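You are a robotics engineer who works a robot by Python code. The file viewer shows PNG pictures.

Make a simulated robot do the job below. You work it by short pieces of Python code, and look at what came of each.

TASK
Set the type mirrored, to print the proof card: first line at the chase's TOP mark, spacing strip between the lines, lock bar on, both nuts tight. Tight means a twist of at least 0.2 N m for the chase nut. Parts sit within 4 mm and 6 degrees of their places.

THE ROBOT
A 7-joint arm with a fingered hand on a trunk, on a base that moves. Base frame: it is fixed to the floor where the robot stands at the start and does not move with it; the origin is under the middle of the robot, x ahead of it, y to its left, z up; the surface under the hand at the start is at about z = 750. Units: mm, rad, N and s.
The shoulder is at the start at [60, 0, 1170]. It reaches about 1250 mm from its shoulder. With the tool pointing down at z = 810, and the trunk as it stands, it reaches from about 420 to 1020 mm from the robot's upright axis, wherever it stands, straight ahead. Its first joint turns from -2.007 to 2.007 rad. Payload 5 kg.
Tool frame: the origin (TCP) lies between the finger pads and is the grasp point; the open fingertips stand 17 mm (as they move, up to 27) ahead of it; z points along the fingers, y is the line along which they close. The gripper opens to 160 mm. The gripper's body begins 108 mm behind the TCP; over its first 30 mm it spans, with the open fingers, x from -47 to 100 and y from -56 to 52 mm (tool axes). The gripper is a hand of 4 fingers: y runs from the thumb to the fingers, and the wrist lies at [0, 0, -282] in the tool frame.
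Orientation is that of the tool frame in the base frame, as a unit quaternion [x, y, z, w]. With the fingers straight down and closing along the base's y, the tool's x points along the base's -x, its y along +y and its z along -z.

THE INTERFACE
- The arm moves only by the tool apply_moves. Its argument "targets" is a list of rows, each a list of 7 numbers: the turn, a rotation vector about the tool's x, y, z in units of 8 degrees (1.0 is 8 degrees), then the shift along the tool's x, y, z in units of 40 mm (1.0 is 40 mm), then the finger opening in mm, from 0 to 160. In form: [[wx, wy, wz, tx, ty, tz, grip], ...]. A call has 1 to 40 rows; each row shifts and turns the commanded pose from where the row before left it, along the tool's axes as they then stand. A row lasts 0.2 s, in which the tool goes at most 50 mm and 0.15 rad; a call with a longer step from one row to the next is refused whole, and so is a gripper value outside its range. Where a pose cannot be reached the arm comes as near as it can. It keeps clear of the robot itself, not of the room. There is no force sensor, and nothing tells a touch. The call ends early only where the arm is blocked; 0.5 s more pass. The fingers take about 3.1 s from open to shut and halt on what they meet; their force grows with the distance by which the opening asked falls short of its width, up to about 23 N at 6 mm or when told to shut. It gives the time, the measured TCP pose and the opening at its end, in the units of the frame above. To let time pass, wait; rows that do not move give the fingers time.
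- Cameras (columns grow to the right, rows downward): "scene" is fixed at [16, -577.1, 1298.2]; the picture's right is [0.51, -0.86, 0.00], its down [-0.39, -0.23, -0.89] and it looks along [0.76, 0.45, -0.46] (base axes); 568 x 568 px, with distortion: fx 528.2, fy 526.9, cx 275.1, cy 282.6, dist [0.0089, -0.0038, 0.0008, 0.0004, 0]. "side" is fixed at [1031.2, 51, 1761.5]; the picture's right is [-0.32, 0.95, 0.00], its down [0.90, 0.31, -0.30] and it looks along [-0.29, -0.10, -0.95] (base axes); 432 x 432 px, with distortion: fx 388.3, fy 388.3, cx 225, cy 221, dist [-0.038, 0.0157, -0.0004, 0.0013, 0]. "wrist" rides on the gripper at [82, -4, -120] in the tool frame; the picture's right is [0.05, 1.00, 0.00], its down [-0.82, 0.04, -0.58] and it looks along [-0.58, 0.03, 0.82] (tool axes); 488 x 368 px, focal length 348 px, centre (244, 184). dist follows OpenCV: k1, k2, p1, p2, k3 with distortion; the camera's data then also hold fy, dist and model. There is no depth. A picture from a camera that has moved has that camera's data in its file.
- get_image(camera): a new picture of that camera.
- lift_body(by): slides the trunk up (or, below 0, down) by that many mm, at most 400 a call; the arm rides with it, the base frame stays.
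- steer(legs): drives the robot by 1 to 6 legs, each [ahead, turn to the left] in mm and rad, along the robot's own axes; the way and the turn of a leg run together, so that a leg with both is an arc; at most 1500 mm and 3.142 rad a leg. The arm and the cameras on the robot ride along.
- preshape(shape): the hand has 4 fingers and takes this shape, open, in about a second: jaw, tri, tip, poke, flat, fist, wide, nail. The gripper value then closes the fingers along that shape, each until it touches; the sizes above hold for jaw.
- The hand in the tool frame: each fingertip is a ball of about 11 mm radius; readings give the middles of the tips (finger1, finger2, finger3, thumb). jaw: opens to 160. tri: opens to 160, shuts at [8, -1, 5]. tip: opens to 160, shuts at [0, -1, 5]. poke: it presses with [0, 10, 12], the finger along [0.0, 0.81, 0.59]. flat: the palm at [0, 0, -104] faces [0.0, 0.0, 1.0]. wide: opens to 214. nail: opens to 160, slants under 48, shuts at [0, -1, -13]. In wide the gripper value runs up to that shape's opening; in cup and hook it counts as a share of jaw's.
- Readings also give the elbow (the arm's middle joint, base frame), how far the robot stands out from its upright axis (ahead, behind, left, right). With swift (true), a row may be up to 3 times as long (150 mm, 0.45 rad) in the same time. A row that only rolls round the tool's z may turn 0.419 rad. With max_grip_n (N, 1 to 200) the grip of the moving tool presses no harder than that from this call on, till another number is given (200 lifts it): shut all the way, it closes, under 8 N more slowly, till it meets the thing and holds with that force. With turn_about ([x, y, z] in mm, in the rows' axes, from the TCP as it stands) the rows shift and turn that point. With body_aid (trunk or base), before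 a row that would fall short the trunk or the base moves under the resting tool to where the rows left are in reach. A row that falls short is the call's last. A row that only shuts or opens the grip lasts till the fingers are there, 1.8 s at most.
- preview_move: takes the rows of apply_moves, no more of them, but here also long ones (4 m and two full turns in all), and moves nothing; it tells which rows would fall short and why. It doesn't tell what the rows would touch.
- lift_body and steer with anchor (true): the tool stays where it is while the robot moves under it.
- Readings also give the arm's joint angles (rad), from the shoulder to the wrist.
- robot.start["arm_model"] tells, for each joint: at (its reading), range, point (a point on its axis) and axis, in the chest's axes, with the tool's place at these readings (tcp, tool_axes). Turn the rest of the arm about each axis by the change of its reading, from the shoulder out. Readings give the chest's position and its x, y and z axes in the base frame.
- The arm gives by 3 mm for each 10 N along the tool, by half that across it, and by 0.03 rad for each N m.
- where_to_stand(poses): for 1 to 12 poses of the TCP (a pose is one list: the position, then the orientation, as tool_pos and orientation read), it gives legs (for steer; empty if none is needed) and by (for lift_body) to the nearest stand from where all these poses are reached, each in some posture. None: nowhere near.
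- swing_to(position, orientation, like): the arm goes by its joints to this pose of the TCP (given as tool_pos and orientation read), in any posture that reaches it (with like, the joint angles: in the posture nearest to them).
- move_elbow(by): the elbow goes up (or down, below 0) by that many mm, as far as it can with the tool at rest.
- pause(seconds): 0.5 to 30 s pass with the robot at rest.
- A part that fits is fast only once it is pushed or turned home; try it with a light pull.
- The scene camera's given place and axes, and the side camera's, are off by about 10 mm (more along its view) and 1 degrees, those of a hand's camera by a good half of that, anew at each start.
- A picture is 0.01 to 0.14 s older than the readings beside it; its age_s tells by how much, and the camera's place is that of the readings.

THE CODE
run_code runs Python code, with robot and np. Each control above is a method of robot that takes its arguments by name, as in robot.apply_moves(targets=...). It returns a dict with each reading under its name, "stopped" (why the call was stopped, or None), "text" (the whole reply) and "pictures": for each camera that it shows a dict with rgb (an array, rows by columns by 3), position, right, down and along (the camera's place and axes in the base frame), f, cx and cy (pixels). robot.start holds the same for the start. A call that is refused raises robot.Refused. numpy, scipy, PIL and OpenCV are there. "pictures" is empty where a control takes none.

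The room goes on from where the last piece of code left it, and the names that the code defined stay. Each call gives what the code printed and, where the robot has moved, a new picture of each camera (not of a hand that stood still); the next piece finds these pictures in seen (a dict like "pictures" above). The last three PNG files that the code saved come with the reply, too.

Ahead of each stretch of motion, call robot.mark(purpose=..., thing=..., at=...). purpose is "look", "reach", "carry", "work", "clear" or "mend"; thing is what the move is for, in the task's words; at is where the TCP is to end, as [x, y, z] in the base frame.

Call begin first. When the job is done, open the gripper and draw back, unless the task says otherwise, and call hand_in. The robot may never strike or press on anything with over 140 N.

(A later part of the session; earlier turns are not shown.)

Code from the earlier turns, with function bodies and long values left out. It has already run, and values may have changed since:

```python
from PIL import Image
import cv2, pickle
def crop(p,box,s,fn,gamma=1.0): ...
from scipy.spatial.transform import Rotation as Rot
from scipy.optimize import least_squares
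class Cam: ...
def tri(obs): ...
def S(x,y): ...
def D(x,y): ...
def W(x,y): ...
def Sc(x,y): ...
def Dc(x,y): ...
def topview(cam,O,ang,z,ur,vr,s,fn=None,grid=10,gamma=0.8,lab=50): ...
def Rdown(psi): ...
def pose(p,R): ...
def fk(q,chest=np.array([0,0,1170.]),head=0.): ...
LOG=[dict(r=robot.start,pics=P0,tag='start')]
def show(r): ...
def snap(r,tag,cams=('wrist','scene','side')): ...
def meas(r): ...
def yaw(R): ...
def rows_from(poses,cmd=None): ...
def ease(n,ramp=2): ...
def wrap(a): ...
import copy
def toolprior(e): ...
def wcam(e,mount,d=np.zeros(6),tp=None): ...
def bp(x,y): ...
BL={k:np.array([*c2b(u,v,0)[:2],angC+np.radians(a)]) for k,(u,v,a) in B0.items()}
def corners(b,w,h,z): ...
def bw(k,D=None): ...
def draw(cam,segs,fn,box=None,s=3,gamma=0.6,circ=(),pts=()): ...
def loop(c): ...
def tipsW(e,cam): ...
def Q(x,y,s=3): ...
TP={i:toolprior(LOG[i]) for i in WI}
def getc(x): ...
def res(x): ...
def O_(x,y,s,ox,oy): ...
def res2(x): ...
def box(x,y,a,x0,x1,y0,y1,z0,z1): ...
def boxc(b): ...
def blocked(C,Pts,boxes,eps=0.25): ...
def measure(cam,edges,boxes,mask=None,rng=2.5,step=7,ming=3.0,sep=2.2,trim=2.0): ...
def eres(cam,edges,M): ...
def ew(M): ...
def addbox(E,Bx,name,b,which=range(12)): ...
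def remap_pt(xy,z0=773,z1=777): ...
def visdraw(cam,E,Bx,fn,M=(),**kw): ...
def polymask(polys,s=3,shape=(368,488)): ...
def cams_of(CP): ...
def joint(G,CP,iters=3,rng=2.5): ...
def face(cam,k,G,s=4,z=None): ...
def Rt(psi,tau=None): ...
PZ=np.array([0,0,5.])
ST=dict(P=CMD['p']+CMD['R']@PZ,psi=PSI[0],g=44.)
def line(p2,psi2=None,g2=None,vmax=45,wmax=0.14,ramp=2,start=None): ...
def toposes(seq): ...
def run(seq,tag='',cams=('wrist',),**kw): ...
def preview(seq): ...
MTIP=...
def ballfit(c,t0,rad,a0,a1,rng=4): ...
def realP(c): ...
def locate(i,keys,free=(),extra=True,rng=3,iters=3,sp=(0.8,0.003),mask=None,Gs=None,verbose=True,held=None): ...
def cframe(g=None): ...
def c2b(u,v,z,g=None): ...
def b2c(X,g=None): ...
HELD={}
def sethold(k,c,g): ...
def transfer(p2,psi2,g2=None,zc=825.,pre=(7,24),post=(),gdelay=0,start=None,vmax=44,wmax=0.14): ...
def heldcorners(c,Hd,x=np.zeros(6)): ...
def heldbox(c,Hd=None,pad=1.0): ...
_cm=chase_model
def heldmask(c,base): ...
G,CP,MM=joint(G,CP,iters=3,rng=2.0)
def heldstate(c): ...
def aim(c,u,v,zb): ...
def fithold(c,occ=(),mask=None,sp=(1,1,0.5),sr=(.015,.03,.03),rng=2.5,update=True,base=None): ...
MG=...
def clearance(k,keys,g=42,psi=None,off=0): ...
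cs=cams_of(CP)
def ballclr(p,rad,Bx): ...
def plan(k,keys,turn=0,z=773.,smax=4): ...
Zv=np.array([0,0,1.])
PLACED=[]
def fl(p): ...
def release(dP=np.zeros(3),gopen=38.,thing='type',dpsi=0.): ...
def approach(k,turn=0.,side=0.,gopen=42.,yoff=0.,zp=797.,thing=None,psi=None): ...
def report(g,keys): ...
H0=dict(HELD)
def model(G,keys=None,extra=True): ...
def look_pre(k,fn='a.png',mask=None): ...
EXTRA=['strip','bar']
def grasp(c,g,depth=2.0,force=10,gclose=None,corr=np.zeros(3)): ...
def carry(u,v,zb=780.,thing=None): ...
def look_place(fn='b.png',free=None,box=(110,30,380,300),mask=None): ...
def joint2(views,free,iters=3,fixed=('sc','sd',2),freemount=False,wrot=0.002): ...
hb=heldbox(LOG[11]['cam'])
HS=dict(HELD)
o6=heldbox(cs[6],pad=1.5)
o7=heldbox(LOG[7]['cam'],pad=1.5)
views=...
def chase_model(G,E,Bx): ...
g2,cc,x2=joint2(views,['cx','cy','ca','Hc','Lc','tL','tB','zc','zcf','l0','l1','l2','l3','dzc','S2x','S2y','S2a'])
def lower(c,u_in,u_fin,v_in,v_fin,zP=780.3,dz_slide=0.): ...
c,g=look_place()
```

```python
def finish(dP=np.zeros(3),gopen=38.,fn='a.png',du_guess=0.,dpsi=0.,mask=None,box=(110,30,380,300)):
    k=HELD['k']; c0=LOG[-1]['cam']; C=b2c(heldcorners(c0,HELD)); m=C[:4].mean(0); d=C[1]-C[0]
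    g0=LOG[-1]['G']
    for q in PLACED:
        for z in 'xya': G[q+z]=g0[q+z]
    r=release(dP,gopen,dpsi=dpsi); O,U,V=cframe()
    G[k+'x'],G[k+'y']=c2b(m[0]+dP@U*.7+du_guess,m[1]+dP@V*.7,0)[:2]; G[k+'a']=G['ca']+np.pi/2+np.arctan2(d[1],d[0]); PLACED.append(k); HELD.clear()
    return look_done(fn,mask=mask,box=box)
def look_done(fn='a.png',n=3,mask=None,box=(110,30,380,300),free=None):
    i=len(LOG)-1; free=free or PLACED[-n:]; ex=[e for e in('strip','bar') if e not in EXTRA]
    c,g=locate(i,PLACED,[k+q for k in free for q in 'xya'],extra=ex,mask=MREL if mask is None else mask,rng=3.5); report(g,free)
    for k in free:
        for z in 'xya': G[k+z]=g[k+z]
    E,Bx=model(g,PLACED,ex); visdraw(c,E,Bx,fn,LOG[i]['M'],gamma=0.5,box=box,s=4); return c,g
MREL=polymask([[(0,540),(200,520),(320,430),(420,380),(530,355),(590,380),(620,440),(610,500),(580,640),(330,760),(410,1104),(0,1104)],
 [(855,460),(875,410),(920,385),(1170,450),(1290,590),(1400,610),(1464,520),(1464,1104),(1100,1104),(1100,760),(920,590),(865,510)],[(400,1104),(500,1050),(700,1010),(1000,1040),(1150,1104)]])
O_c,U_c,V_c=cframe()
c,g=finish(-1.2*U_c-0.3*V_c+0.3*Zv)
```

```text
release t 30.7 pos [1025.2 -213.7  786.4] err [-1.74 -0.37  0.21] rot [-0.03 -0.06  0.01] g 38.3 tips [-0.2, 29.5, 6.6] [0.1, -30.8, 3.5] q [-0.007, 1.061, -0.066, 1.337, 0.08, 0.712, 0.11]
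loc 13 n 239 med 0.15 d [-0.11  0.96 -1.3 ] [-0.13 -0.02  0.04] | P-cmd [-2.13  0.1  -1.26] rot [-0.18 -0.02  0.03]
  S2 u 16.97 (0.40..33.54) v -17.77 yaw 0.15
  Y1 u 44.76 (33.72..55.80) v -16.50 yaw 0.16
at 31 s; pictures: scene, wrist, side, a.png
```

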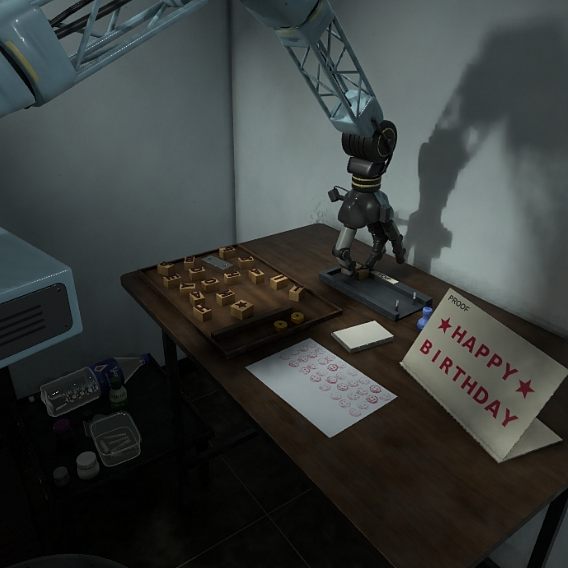

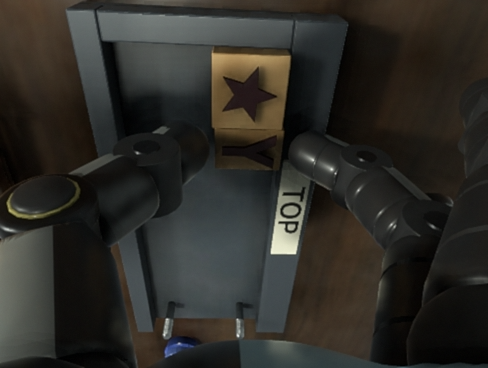

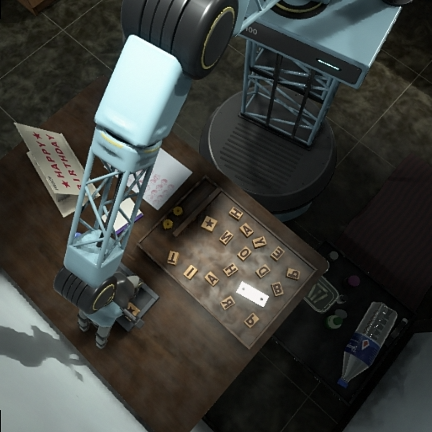

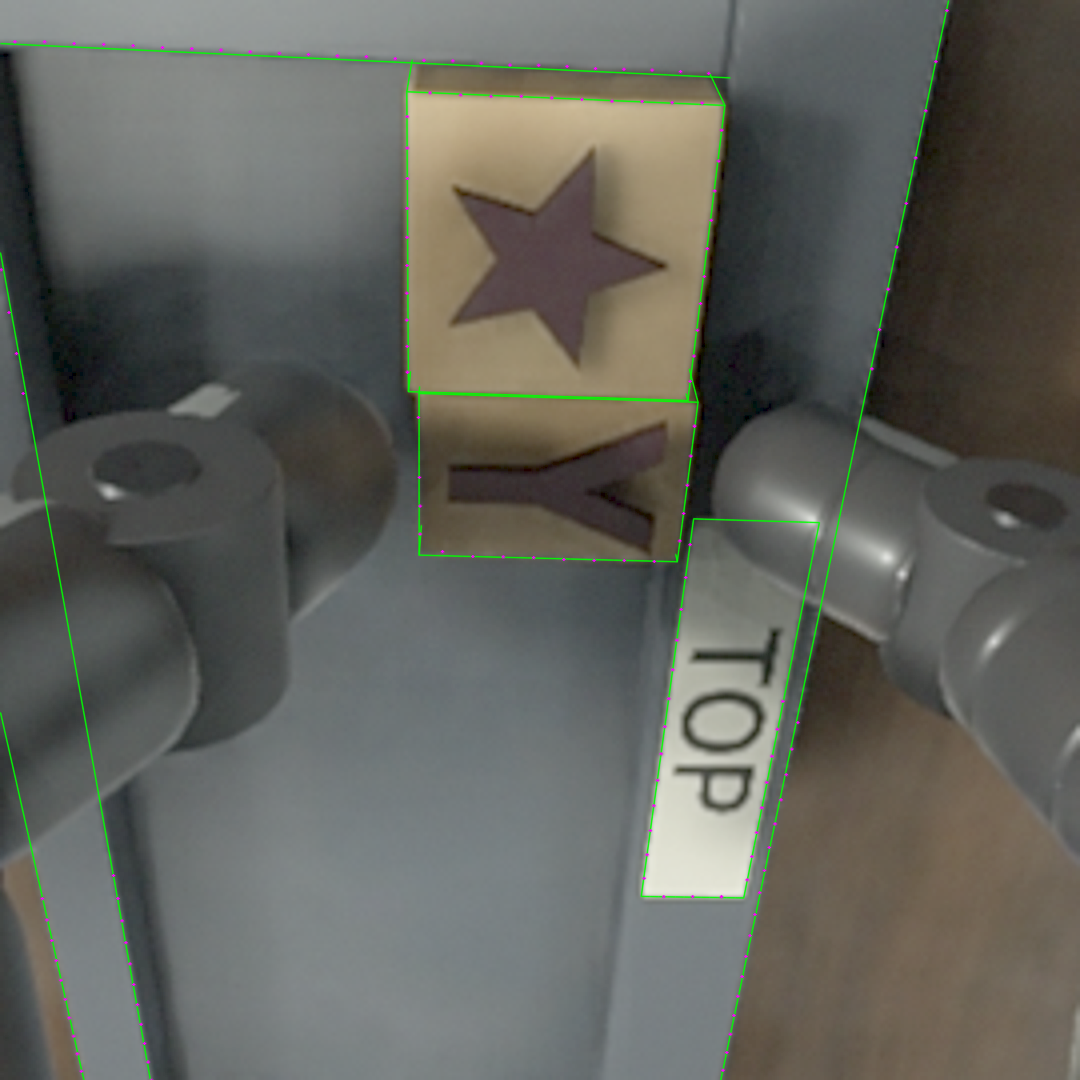

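```python
def onplane_tool(c,uv,x):
    p,R=c.tool; o=R.T@(c.C-p); d=R.T@c.ray(uv)[0]; return o+d*(x-o[0])/d[0]
c6=cs[6]
for x in (11,13,15): print(x,'grip28 finger',onplane_tool(c6,Q(1065,465),x),'thumb',onplane_tool(c6,Q(470,441),x))
c9=LOG[9]['cam']
for x in (11,13,15): print(x,'open42 finger',onplane_tool(c9,Q(926,393,2.5),x),'thumb',onplane_tool(c9,Q(350,366,2.5),x))
c2=copy.copy(cs['sc']); c2.rgb=seen['scene']['rgb']; c=LOG[-1]['cam']; p,R=c.tool
# view of the fingers' own plane from the scene camera
ys=np.arange(-90,140,1/6); zs=np.arange(-70,35,1/6); Yg,Zg=np.meshgrid(ys,zs)
px=c2.proj(p+np.dstack([0*Yg,Yg,Zg])@R.T).astype(np.float32); im=cv2.remap(c2.rgb,px[...,0],px[...,1],cv2.INTER_CUBIC); im=(255*(im/255.)**.5).astype(np.uint8)
for t,rad in zip(LOG[-1]['r']['fingertips'][1::2],(10,12)): cv2.circle(im,(int((t[1]+90)*6),int((t[2]+70)*6)),rad*6,(255,0,0),1)
Image.fromarray(im).save('a.png')
```

```text
11 grip28 finger [ 11.    43.4  -12.36] thumb [ 11.   -37.47 -13.92]
13 grip28 finger [ 13.    42.04 -15.82] thumb [ 13.   -36.56 -17.34]
15 grip28 finger [ 15.    40.69 -19.28] thumb [ 15.   -35.64 -20.76]
11 open42 finger [ 11.    49.47 -13.52] thumb [ 11.   -44.08 -14.11]
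13 open42 finger [ 13.    47.94 -16.95] thumb [ 13.   -42.98 -17.52]
15 open42 finger [ 15.    46.41 -20.38] thumb [ 15.   -41.89 -20.93]
at 31 s; pictures: a.png
```

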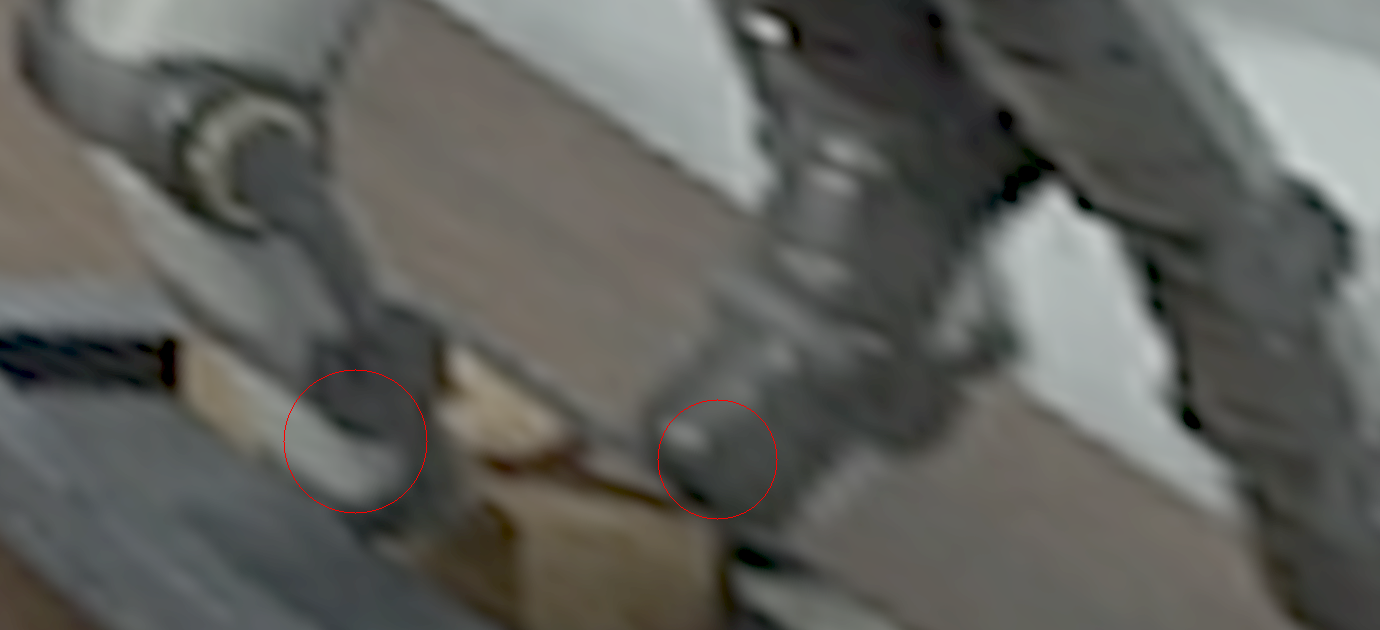

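```python
def update_mask_for(g): return MREL if g<40 else MTIP
r=approach('P1',gopen=38.,yoff=0.8)
c,g=look_pre('P1',mask=MREL)
```

```text
pre P1 t 33.6 pos [960.6 104.3 802.1] err [-0.15  1.12  0.1 ] rot [-0.05  0.09  0.08] g 38.5 tips [-0.1, 28.8, 5.5] [0.1, -30.8, 3.5] q [-0.473, 0.935, -0.127, 1.588, 0.14, 0.6, 0.588]
loc 14 n 174 med 0.39 d [0.5  1.03 1.12] [-0.31 -0.25 -0.23] | P-cmd [0.21 1.4  1.15] rot [-0.42 -0.14 -0.15]
  moved by [np.float64(0.92), np.float64(0.26)] 0.31
at 34 s; pictures: scene, wrist, side, a.png
```

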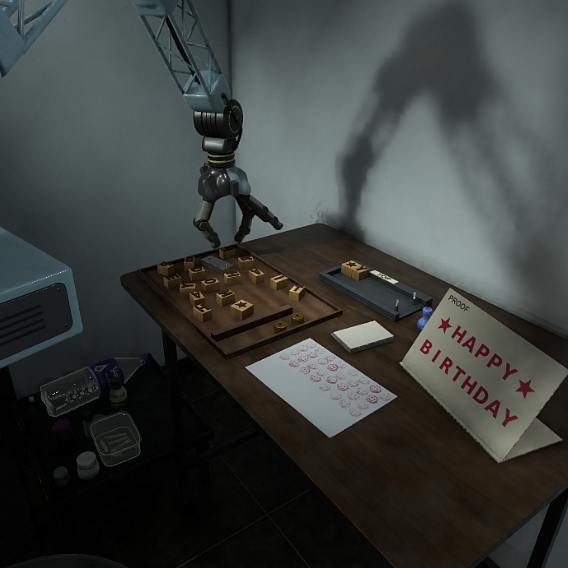

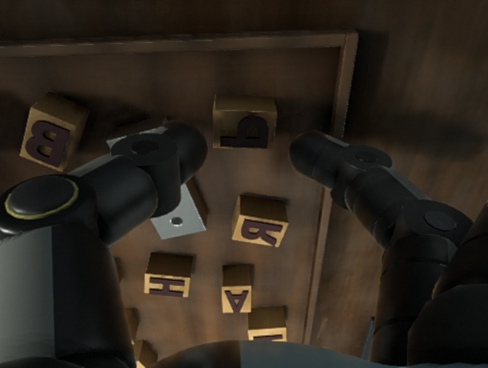

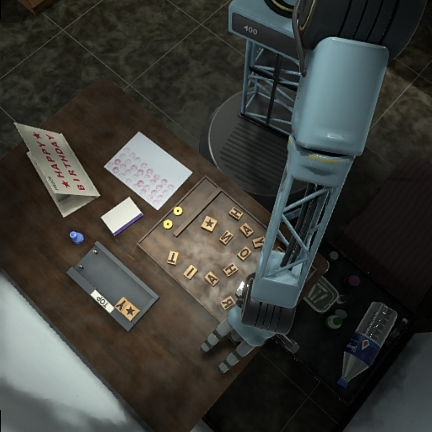

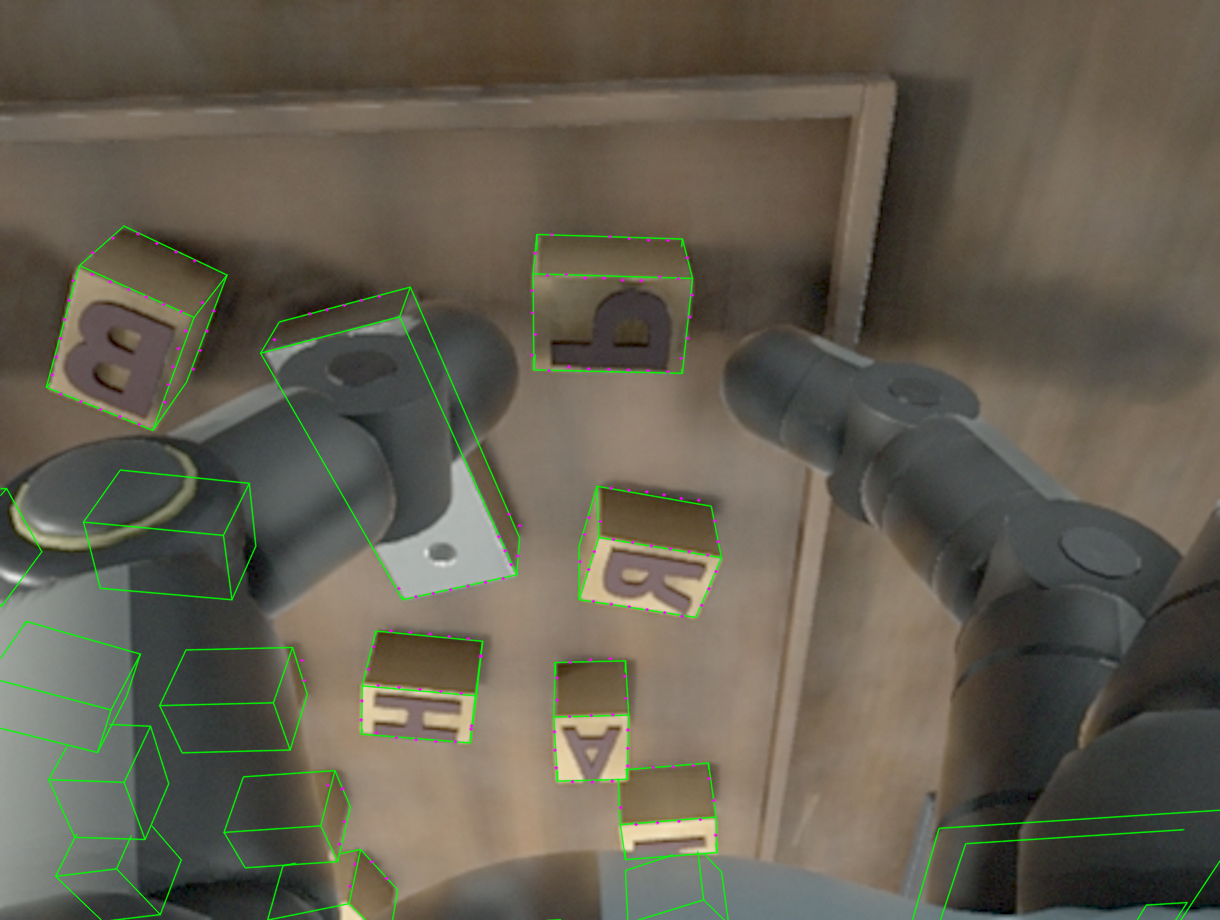

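```python
def locate(i,keys,free=(),extra=True,rng=3,iters=3,sp=(0.7,0.0025),mask=None,Gs=None,verbose=True,held=None,soft=()):
    e=LOG[i]; TP.setdefault(i,toolprior(e)); Gs=dict(Gs or G); nfree=len(free); free=list(free)+[k for k in soft if k not in free]
    sig=np.array([(0.2 if k[-1]=='a' else 5) if j<nfree else (0.012 if k[-1]=='a' else 0.4) for j,k in enumerate(free)])
    x=np.r_[e.get('d',np.zeros(6)),[Gs[k] for k in free]]; x0=x.copy(); mask=MTIP if mask is None else mask
    def un(x): g=dict(Gs); g.update(zip(free,x[6:])); return g,wcam(e,CP['mount'],x[:6],TP[i])
    for it in range(iters):
        g,c=un(x); E,Bx=model(g,keys,extra); M=measure(c,E,Bx+(held(c) if held else []),mask,rng=rng if it==0 else 2); Wt=ew(M)*0.7
        ks=[k for k in keys if any(m[0][0]==k for m in M)]
        def f(x):
            g,c=un(x); return np.r_[eres(c,model(g,ks,extra)[0],M)*Wt,x[:3]/sp[0],x[3:6]/sp[1],(x[6:]-x0[6:])/sig]
        o=least_squares(f,x,loss='soft_l1',x_scale='jac',max_nfev=12); x=o.x
    g,c=un(x); e['d']=x[:6]; e['cam']=c; e['M']=M; e['G']=g
    if verbose: print('loc',i,'n',len(M),'med',round(float(np.median(abs(o.fun[:len(M)]/Wt))),2),'d',x[:3],np.degrees(x[3:6]),'| P-cmd',realP(c)-(e['cmd'][0]+e['cmd'][1]@PZ),'rot',np.degrees(Rot.from_matrix(c.tool[1]@e['cmd'][1].T).as_rotvec()))
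    return c,g
def look_pre(k,fn='a.png',mask=None):
    i=len(LOG)-1; keys=[q for q in BL if not(q in PLACED)]; mask=MTIP if mask is None else mask
    soft=[q+z for q in keys for z in 'xya' if np.hypot(G[q+'x']-G[k+'x'],G[q+'y']-G[k+'y'])<140]+[q[0]+z for q in EXTRA for z in 'xya']
    c,g=locate(i,keys,[k+q for q in 'xya'],mask=mask,rng=4,extra=EXTRA,soft=soft)
    print('  moved by',[round(float(g[k+q]-G[k+q]),2) for q in 'xy'],round(np.degrees(g[k+'a']-G[k+'a']),2))
    G.update({q:g[q] for q in soft})
    E,Bx=model(g,keys,EXTRA); visdraw(c,E,Bx,fn,LOG[i]['M'],gamma=0.5,s=2.5)
    return c,g
LOG[-1].pop('d'); c,g=look_pre('P1',mask=MREL)
def right_end(): k=PLACED[-1]; return b2c(np.array([G[k+'x'],G[k+'y'],0]))[0]+bw(k,G)/2
OFFC=np.array([-2.6,0.3,-0.6])
r,c,g=grasp(c,g,depth=1.8)
if 26<r['grip_width']<31:
    r=carry(right_end()+11+1.3,-17.8)
    c,g=look_place()
```

```text
loc 14 n 176 med 0.18 d [0.11 0.83 1.07] [-0.05  0.04  0.  ] | P-cmd [-0.21  1.22  1.1 ] rot [-0.15  0.15  0.09]
  moved by [0.39, 0.21] 0.68
grip P1 t 35.9 pos [959.4 103.9 778.3] err [-0.75  1.03  0.51] rot [-0.16  0.03 -0.03] g 28.5 tips [0.3, 23.8, 6.1] [-0.2, -26.0, 4.5] q [-0.466, 0.97, -0.12, 1.581, 0.14, 0.571, 0.579]
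loc 15 n 147 med 0.22 d [0.56 0.18 0.79] [0.02 0.03 0.02] | P-cmd [-0.19  0.76  1.48] rot [-0.11  0.11 -0.01]
  pushed by [1.31, -0.91] 1.77  depth 1.42
in hand: top centre [0.21 0.6  3.59]
hover P1 t 39.0 pos [1014.  -236.4  805.8] err [-2.62 -0.43  0.95] rot [ 0.25 -0.04 -0.17] g 28.6 tips [0.3, 23.8, 6.1] [-0.2, -26.0, 4.5] q [0.019, 1.023, -0.075, 1.367, 0.096, 0.721, 0.101]
loc 16 n 147 med 0.14 d [-0.25  0.34 -0.96] [-0.08  0.04  0.08] | P-cmd [-3.07 -0.65  0.32] rot [ 0.12  0.   -0.14]
hold n 44 med 0.21 shift [-0.11 -0.27  0.61] rot [ 0.03 -0.47  1.46]
held: mid [ 69.34 -18.15 790.63] bottom z 780.29 yaw -1.61 lean [-0.06  0.01] u range 57.82 80.86 v range -34.49 -1.82
  S2 u 16.97 (0.40..33.54) v -17.73 yaw 0.16
  Y1 u 44.88 (33.84..55.92) v -16.50 yaw 0.25
at 39 s; pictures: scene, wrist, side, a.png, b.png
```

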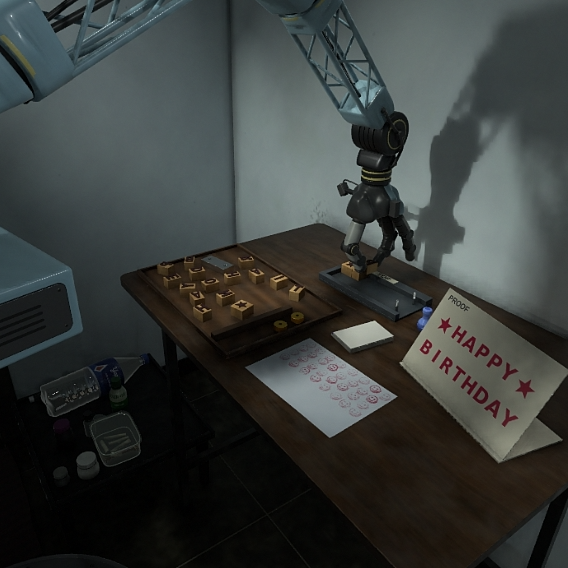

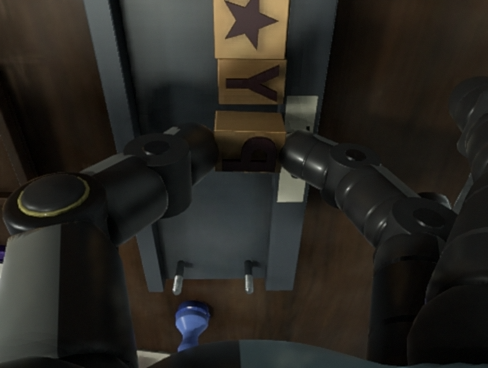

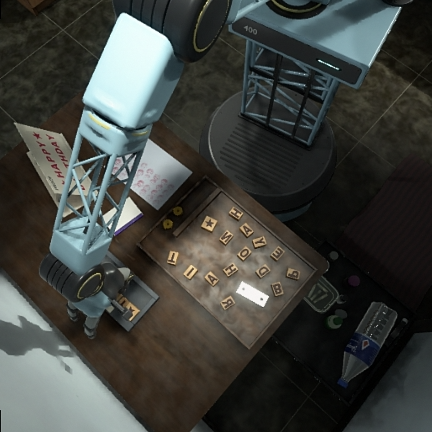

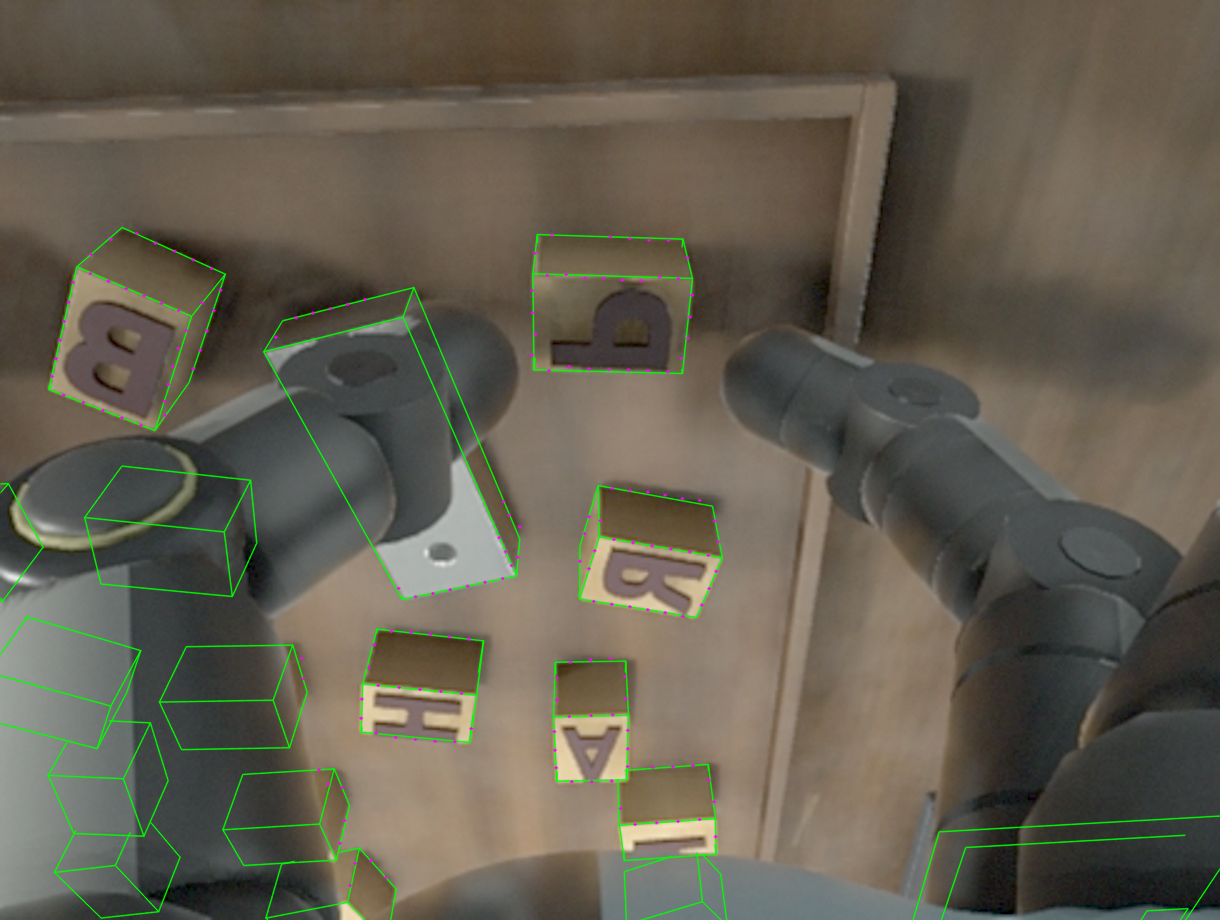

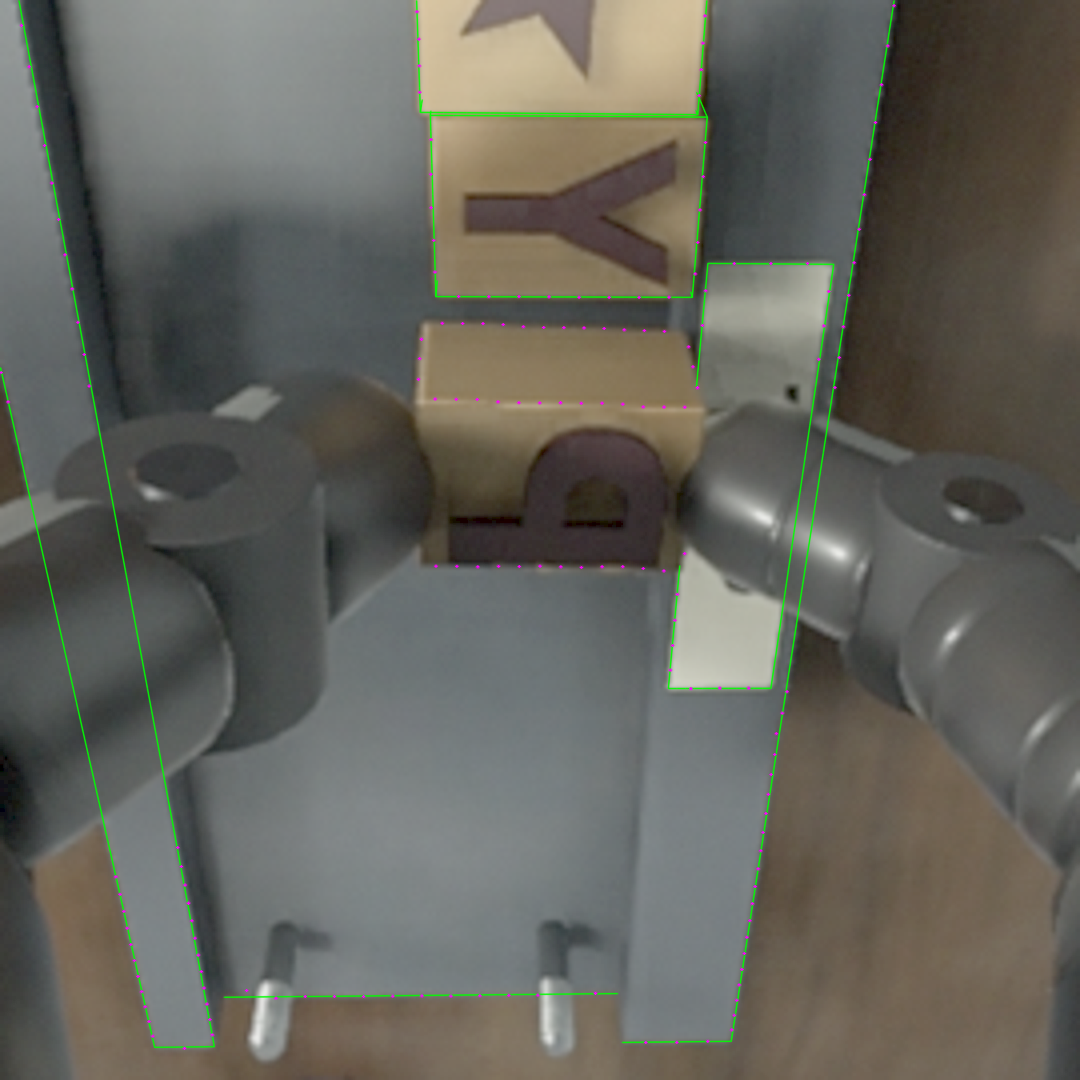

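```python
ue=right_end()
r=lower(c,ue+11+1.6,ue+11-1.1,-18.1,-17.7,zP=780.7)
c,g=look_place(); print('pinch z',realP(c)[2])
```

```text
held: mid [ 69.34 -18.15 790.63] bottom z 780.29 yaw -1.61 lean [-0.06  0.01] u range 57.82 80.86 v range -34.49 -1.82
low P1 t 40.5 pos [1016.7 -234.5  786. ] err [-1.72 -1.72  0.62] rot [ 0.24 -0.03 -0.54] g 28.9 tips [0.3, 23.8, 6.1] [-0.2, -26.0, 4.5] q [0.019, 1.054, -0.07, 1.351, 0.089, 0.703, 0.086]
loc 17 n 173 med 0.12 d [-0.73 -0.23 -0.43] [-0.2   0.14  0.07] | P-cmd [-2.9  -2.05  0.32] rot [-0.01  0.08 -0.41]
hold n 29 med 0.12 shift [-0.09 -0.03 -0.19] rot [-0.29  1.03 -0.65]
held: mid [ 66.87 -16.99 771.36] bottom z 761.02 yaw 0.42 lean [ 0.25 -0.09] u range 55.59 78.14 v range -33.14 -0.85
  S2 u 16.91 (0.34..33.48) v -17.68 yaw 0.37
  Y1 u 44.68 (33.64..55.72) v -16.38 yaw -0.52
pinch z 780.7082984974137
at 41 s; pictures: scene, wrist, side, b.png
```

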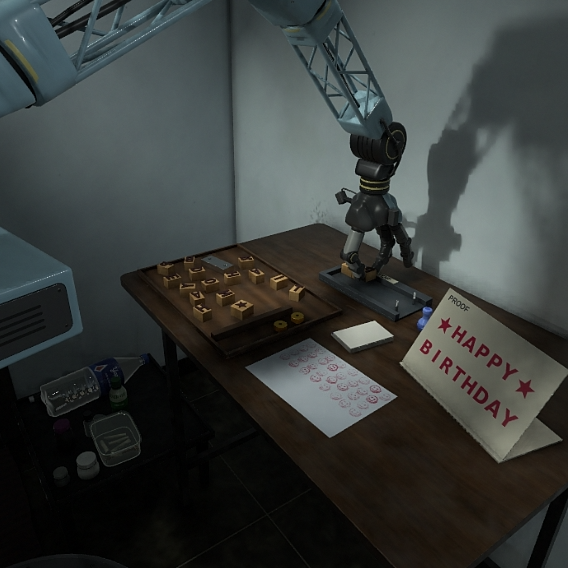

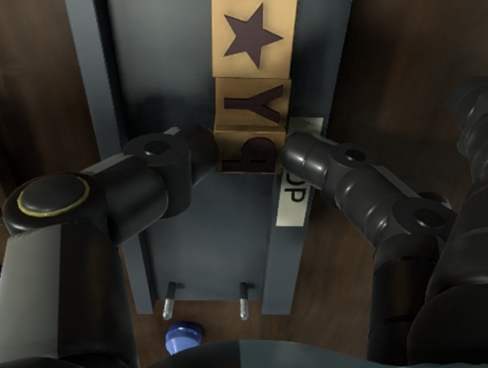

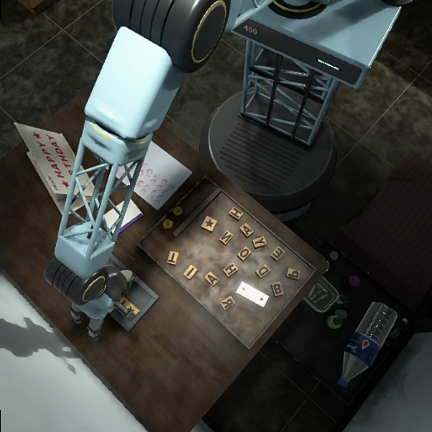

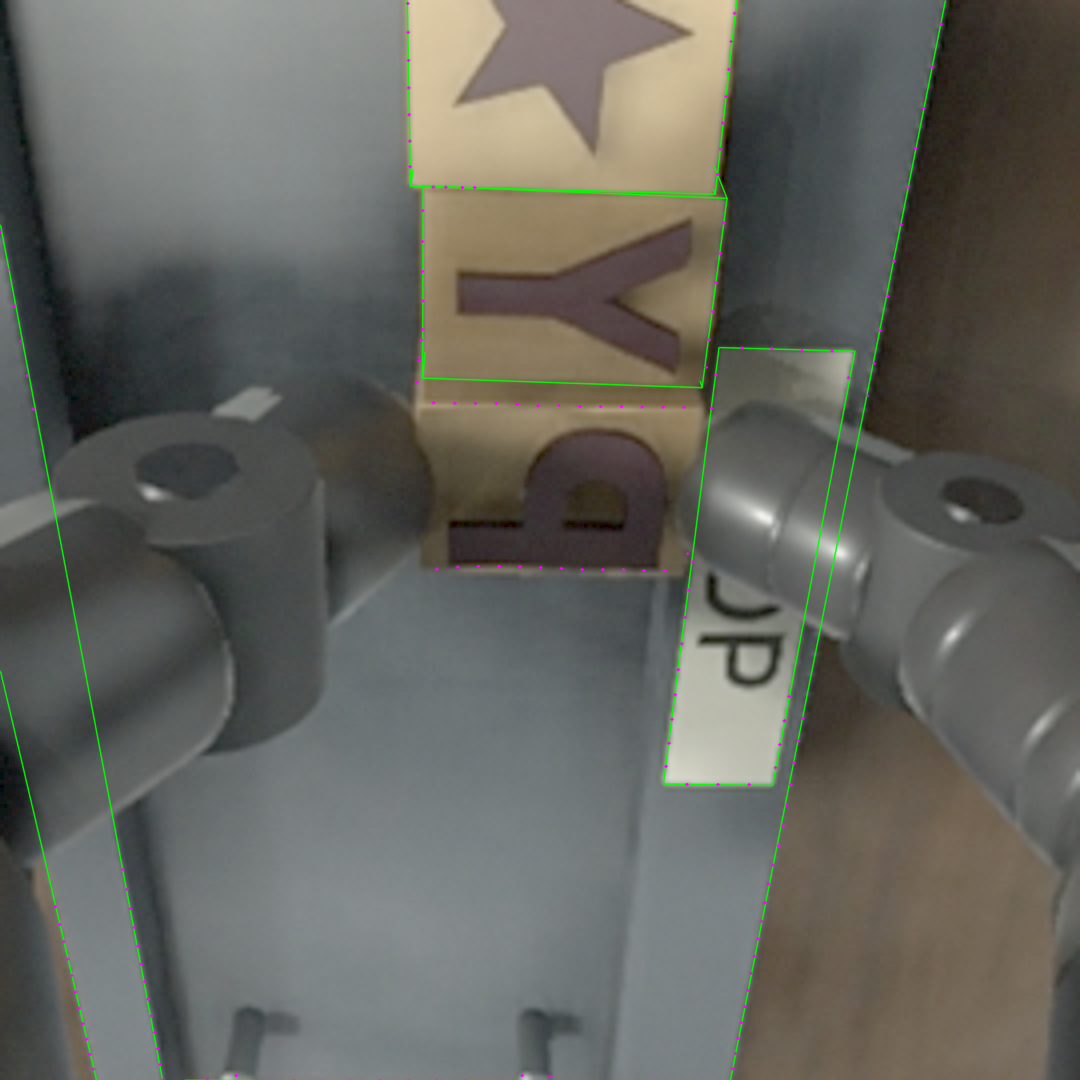

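```python
def finish(dP=np.zeros(3),gopen=38.,fn='c.png',du_guess=0.,dpsi=0.,mask=None,box=(110,30,380,300)):
    k=HELD['k']; c0=LOG[-1]['cam']; C=b2c(heldcorners(c0,HELD)); m=C[:4].mean(0); d=C[1]-C[0]
    r=release(dP,gopen,dpsi=dpsi); O,U,V=cframe()
    G[k+'x'],G[k+'y']=c2b(m[0]+dP@U*.7+du_guess,m[1]+dP@V*.7,0)[:2]; G[k+'a']=G['ca']+np.pi/2+np.arctan2(d[1],d[0]); PLACED.append(k); HELD.clear()
    return look_done(fn,mask=mask,box=box)
def look_done(fn='c.png',n=3,mask=None,box=(110,30,380,300),free=None):
    i=len(LOG)-1; free=free or PLACED[-n:]; ex=[e for e in('strip','bar') if e not in EXTRA]
    c,g=locate(i,PLACED,[free[-1]+q for q in 'xya'],soft=[k+q for k in free for q in 'xya'],extra=ex,mask=MREL if mask is None else mask,rng=3.5); report(g,free)
    for k in free:
        for z in 'xya': G[k+z]=g[k+z]
    E,Bx=model(g,PLACED,ex); visdraw(c,E,Bx,fn,LOG[i]['M'],gamma=0.5,box=box,s=3); return c,g
def look_place(fn='b.png',free=None,box=(110,30,380,300),mask=None):
    i=len(LOG)-1; free=PLACED[-2:] if free is None else free; mask=MG if mask is None else mask; ex=[e for e in('strip','bar') if e not in EXTRA and e!=HELD.get('k')]
    c,g=locate(i,PLACED,[],soft=[k+q for k in free for q in 'xya']+[e[0]+q for e in ex for q in 'xya'],extra=ex,mask=mask,held=heldbox,rng=4)
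    E,Bx=model(g,PLACED,ex); Eh,Mh=fithold(c,Bx,mask=mask); heldstate(c); report(g,free); print('  pinch z %.2f'%realP(c)[2])
    visdraw(c,E,Bx+heldbox(c,pad=0),fn,LOG[i]['M']+Mh,gamma=0.5,box=box,s=3)
    return c,g
c,g=finish()
if abs(b2c(np.array([G['P1x'],G['P1y'],0]))[0]-66.9)<1.2:
    r=approach('P2'); c,g=look_pre('P2')
```

```text
release t 42.0 pos [1018.2 -232.9  786.9] err [-0.22 -0.12  1.52] rot [ 0.27 -0.29 -0.48] g 37.6 tips [-0.4, 29.0, 5.9] [0.2, -31.0, 4.2] q [0.019, 1.054, -0.068, 1.351, 0.091, 0.703, 0.087]
loc 18 n 186 med 0.13 d [-1.23  0.39 -1.05] [-0.21  0.15  0.02] | P-cmd [-2.09 -0.    0.35] rot [ 0.01 -0.07 -0.41]
  S2 u 16.97 (0.40..33.54) v -17.77 yaw 0.20
  Y1 u 44.76 (33.72..55.80) v -16.49 yaw 0.19
  P1 u 66.32 (55.28..77.36) v -17.13 yaw 1.14
pre P2 t 46.3 pos [814.  173.  802.5] err [-1.8   1.53  0.5 ] rot [ 0.06  0.08 -0.24] g 41.9 tips [0.2, 32.0, 6.0] [0.6, -32.4, 4.0] q [-0.239, 0.827, 0.342, 1.937, -0.504, 0.45, -0.867]
loc 19 n 117 med 0.13 d [ 0.01 -0.26 -0.06] [-0.13 -0.02 -0.04] | P-cmd [-1.94  0.63  0.82] rot [-0.05  0.06 -0.26]
  moved by [-0.04, -0.22] -1.65
at 46 s; pictures: scene, wrist, side, c.png, a.png
```

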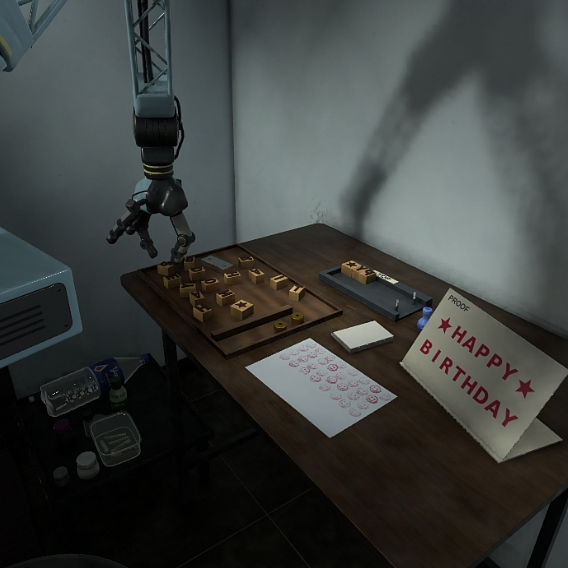

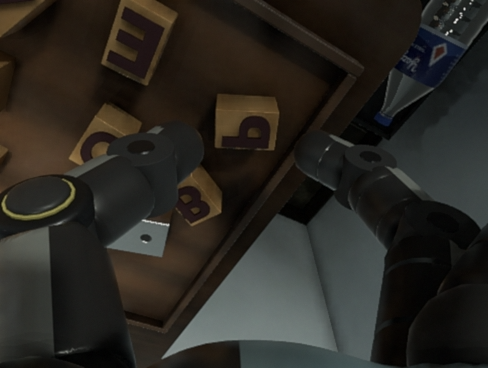

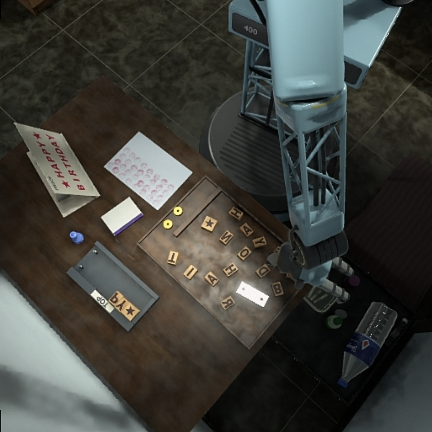

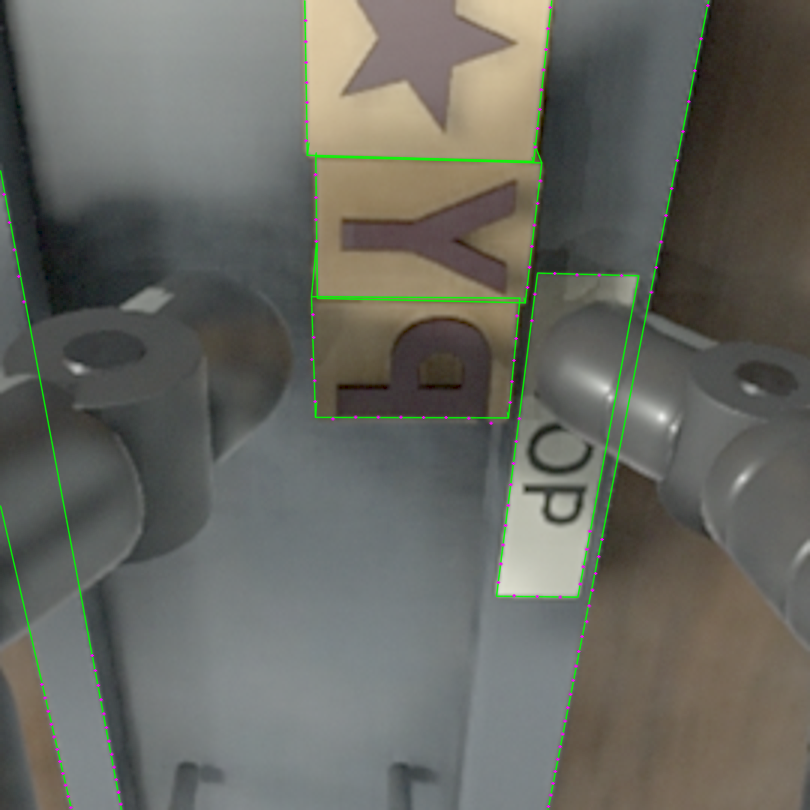

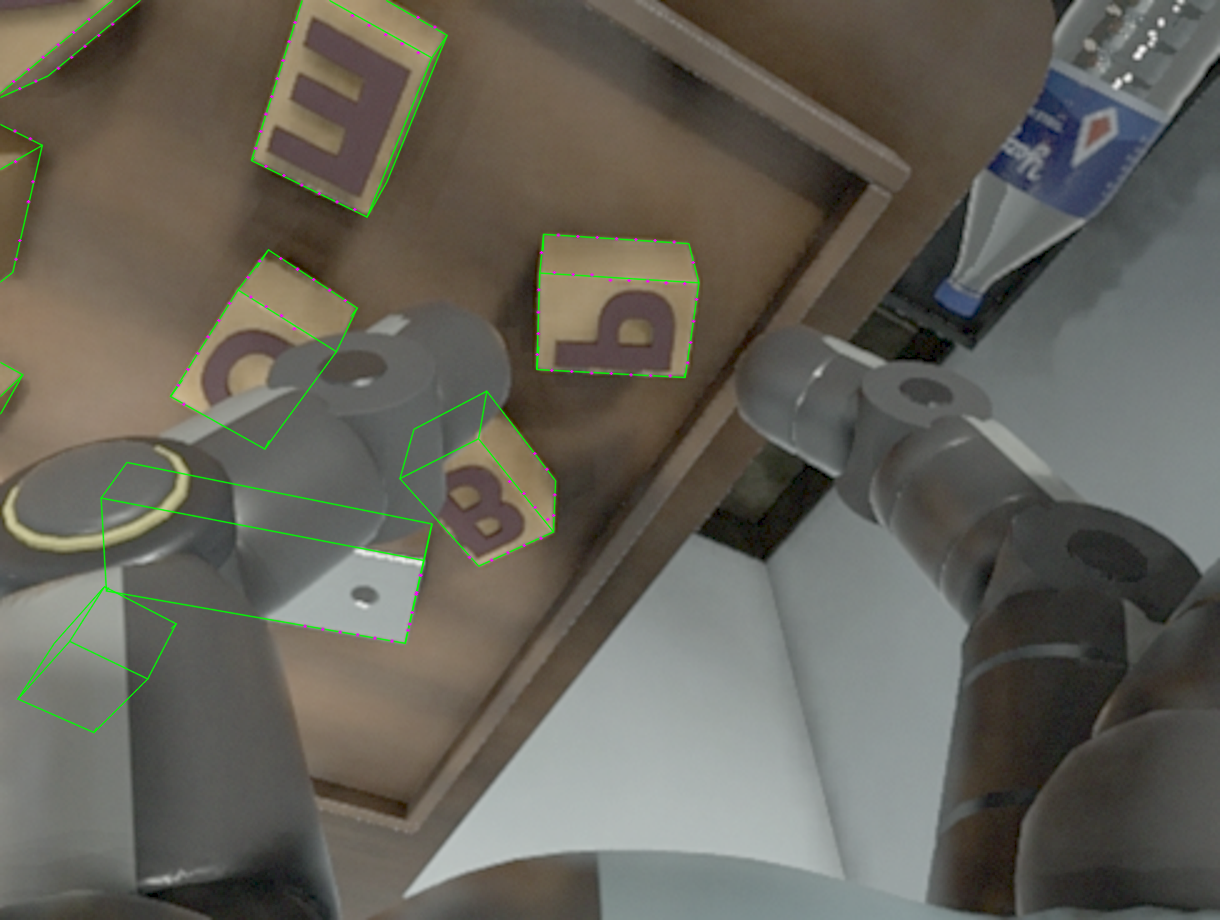

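```python
def lower(c,u_in,u_fin,v_in,v_fin,zP=780.5,hold=2):
    m,zb,a=heldstate(c); O,U,V=cframe(); dz=zP-realP(c)[2]; psi=ST['psi']-a
    P1=ST['P']+(u_in-m[0])*U+(v_in-m[1])*V; P2=P1+(u_fin-u_in)*U+(v_fin-v_in)*V+Zv*dz; g0=ST['g']
    seq=[(P1+Zv*dz*f,psi,g0) for f in (0.1,0.45,0.8,1.0)]
    if np.linalg.norm(P2-seq[-1][0])>.1: seq+=[(P2,psi,g0)]
    seq+=[seq[-1]]*hold
    return run(seq,'low '+HELD['k'])
def line_end(keys,u0=0.35):
    e=u0
    for k in keys:
        w=bw(k,G); e=max(e+w,b2c(np.array([G[k+'x'],G[k+'y'],0]))[0]+w/2)
    return e
G['P1x'],G['P1y']=c2b(66.85,-17.13,0)[:2]; G['P1a']=G['ca']+np.pi/2+0.005
r,c,g=grasp(c,g,depth=1.8)
if 26<r['grip_width']<31:
    r=carry(line_end(PLACED)+11+1.3,-17.8)
    c,g=look_place()
```

```text
grip P2 t 48.6 pos [815.5 173.8 778.6] err [-1.    2.48  0.53] rot [ 0.06  0.1  -0.23] g 30.7 tips [0.5, 24.2, 5.0] [0.1, -27.3, 3.0] q [-0.262, 0.867, 0.314, 1.92, -0.511, 0.421, -0.84]
loc 20 n 125 med 0.21 d [ 0.78 -0.6   0.55] [-0.09  0.13 -0.03] | P-cmd [0.   1.59 1.19] rot [ 0.03  0.24 -0.21]
  pushed by [0.71, 0.56] -0.56  depth 1.42
in hand: top centre [ 1.25 -0.34  3.57]
hover P2 t 52.9 pos [1007.3 -256.1  805.3] err [-1.55  1.55  0.44] rot [ 0.25 -0.27 -0.  ] g 30.4 tips [0.5, 24.2, 5.0] [0.1, -27.3, 3.0] q [0.056, 1.021, -0.059, 1.37, 0.079, 0.717, 0.04]
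loc 21 n 159 med 0.13 d [-0.36 -0.3   0.05] [-0.12  0.22 -0.03] | P-cmd [-1.96  0.66  0.15] rot [ 0.09  0.02 -0.1 ]
hold n 46 med 0.16 shift [-0.13  0.01  0.95] rot [ 0.5  -0.53 -1.26]
held: mid [ 89.8  -17.39 790.15] bottom z 779.81 yaw 1.15 lean [-0.27  0.21] u range 78.31 101.29 v range -33.73 -1.04
  Y1 u 44.58 (33.54..55.62) v -16.52 yaw 0.24
  P1 u 67.08 (56.04..78.12) v -17.16 yaw 0.75
  pinch z 800.01
at 53 s; pictures: scene, wrist, side, b.png
```

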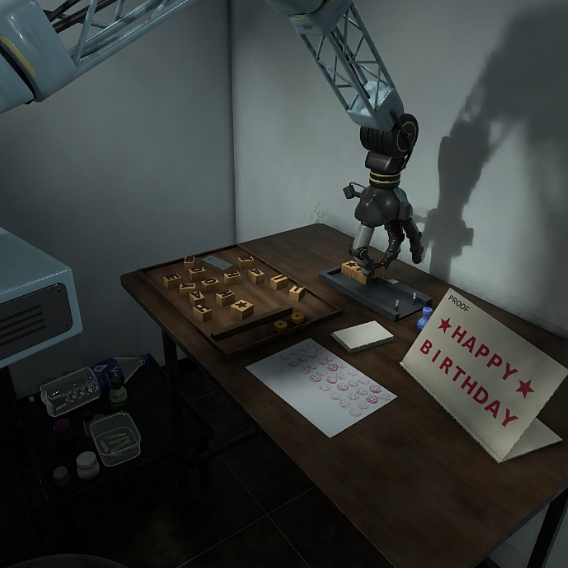

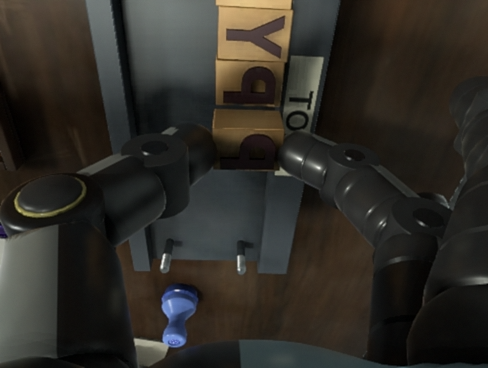

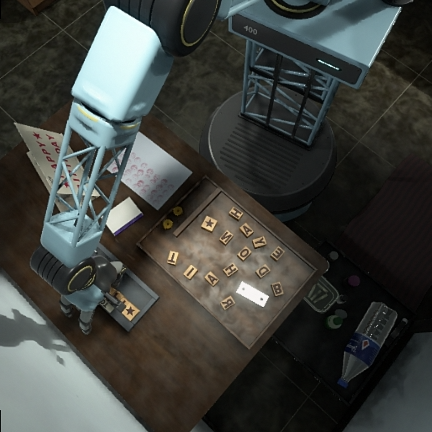

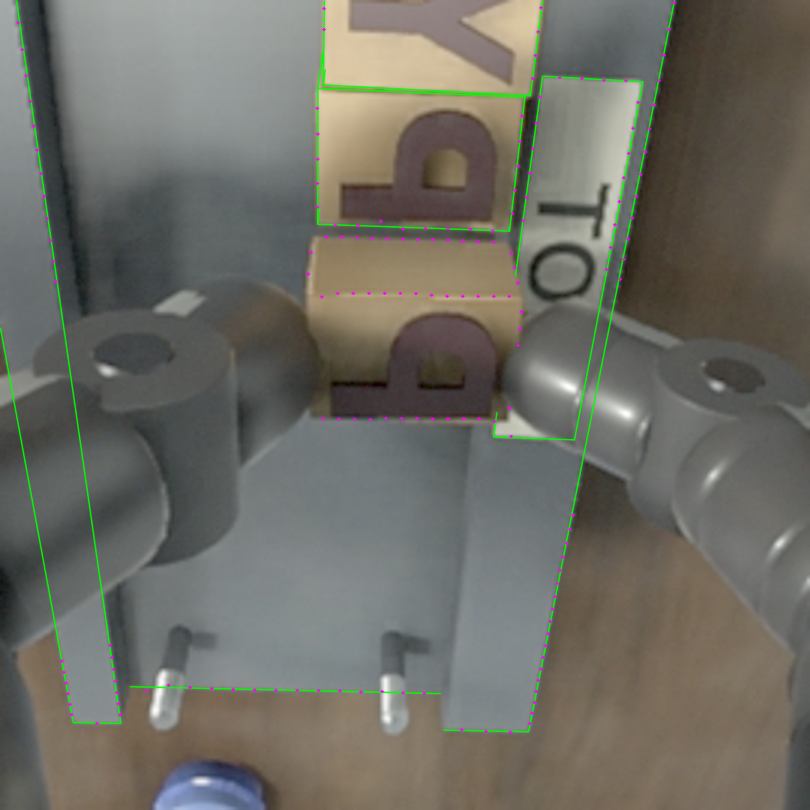

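```python
G.update({k:g[k] for k in ('P1x','P1y','P1a')}); ue=line_end(PLACED); print(ue)
r=lower(c,ue+11+1.7,ue+11+0.1,-17.9,-17.4,zP=780.5)
c,g=look_place()
```

```text
78.11554521302419
held: mid [ 89.8  -17.39 790.15] bottom z 779.81 yaw 1.15 lean [-0.27  0.21] u range 78.31 101.29 v range -33.73 -1.04
low P2 t 54.4 pos [1007.8 -256.7  785.4] err [-1.26  0.4   0.06] rot [ 0.2  -0.19 -0.  ] g 30.1 tips [0.5, 24.2, 5.0] [0.1, -27.3, 3.0] q [0.054, 1.052, -0.063, 1.358, 0.084, 0.696, 0.054]
loc 22 n 174 med 0.18 d [-0.1  -0.09 -0.65] [-0.11  0.18  0.08] | P-cmd [-1.54 -0.41 -0.7 ] rot [ 0.04 -0.04  0.11]
hold n 28 med 0.12 shift [0.03 0.07 0.03] rot [0.85 1.19 0.33]
held: mid [ 89.79 -16.66 769.76] bottom z 759.42 yaw -0.07 lean [0.16 0.49] u range 78.66 100.93 v range -32.93 -0.38
  Y1 u 44.76 (33.72..55.80) v -16.46 yaw 0.51
  P1 u 65.99 (54.95..77.03) v -17.21 yaw 0.61
  pinch z 779.65
at 54 s; pictures: scene, wrist, side, b.png
```

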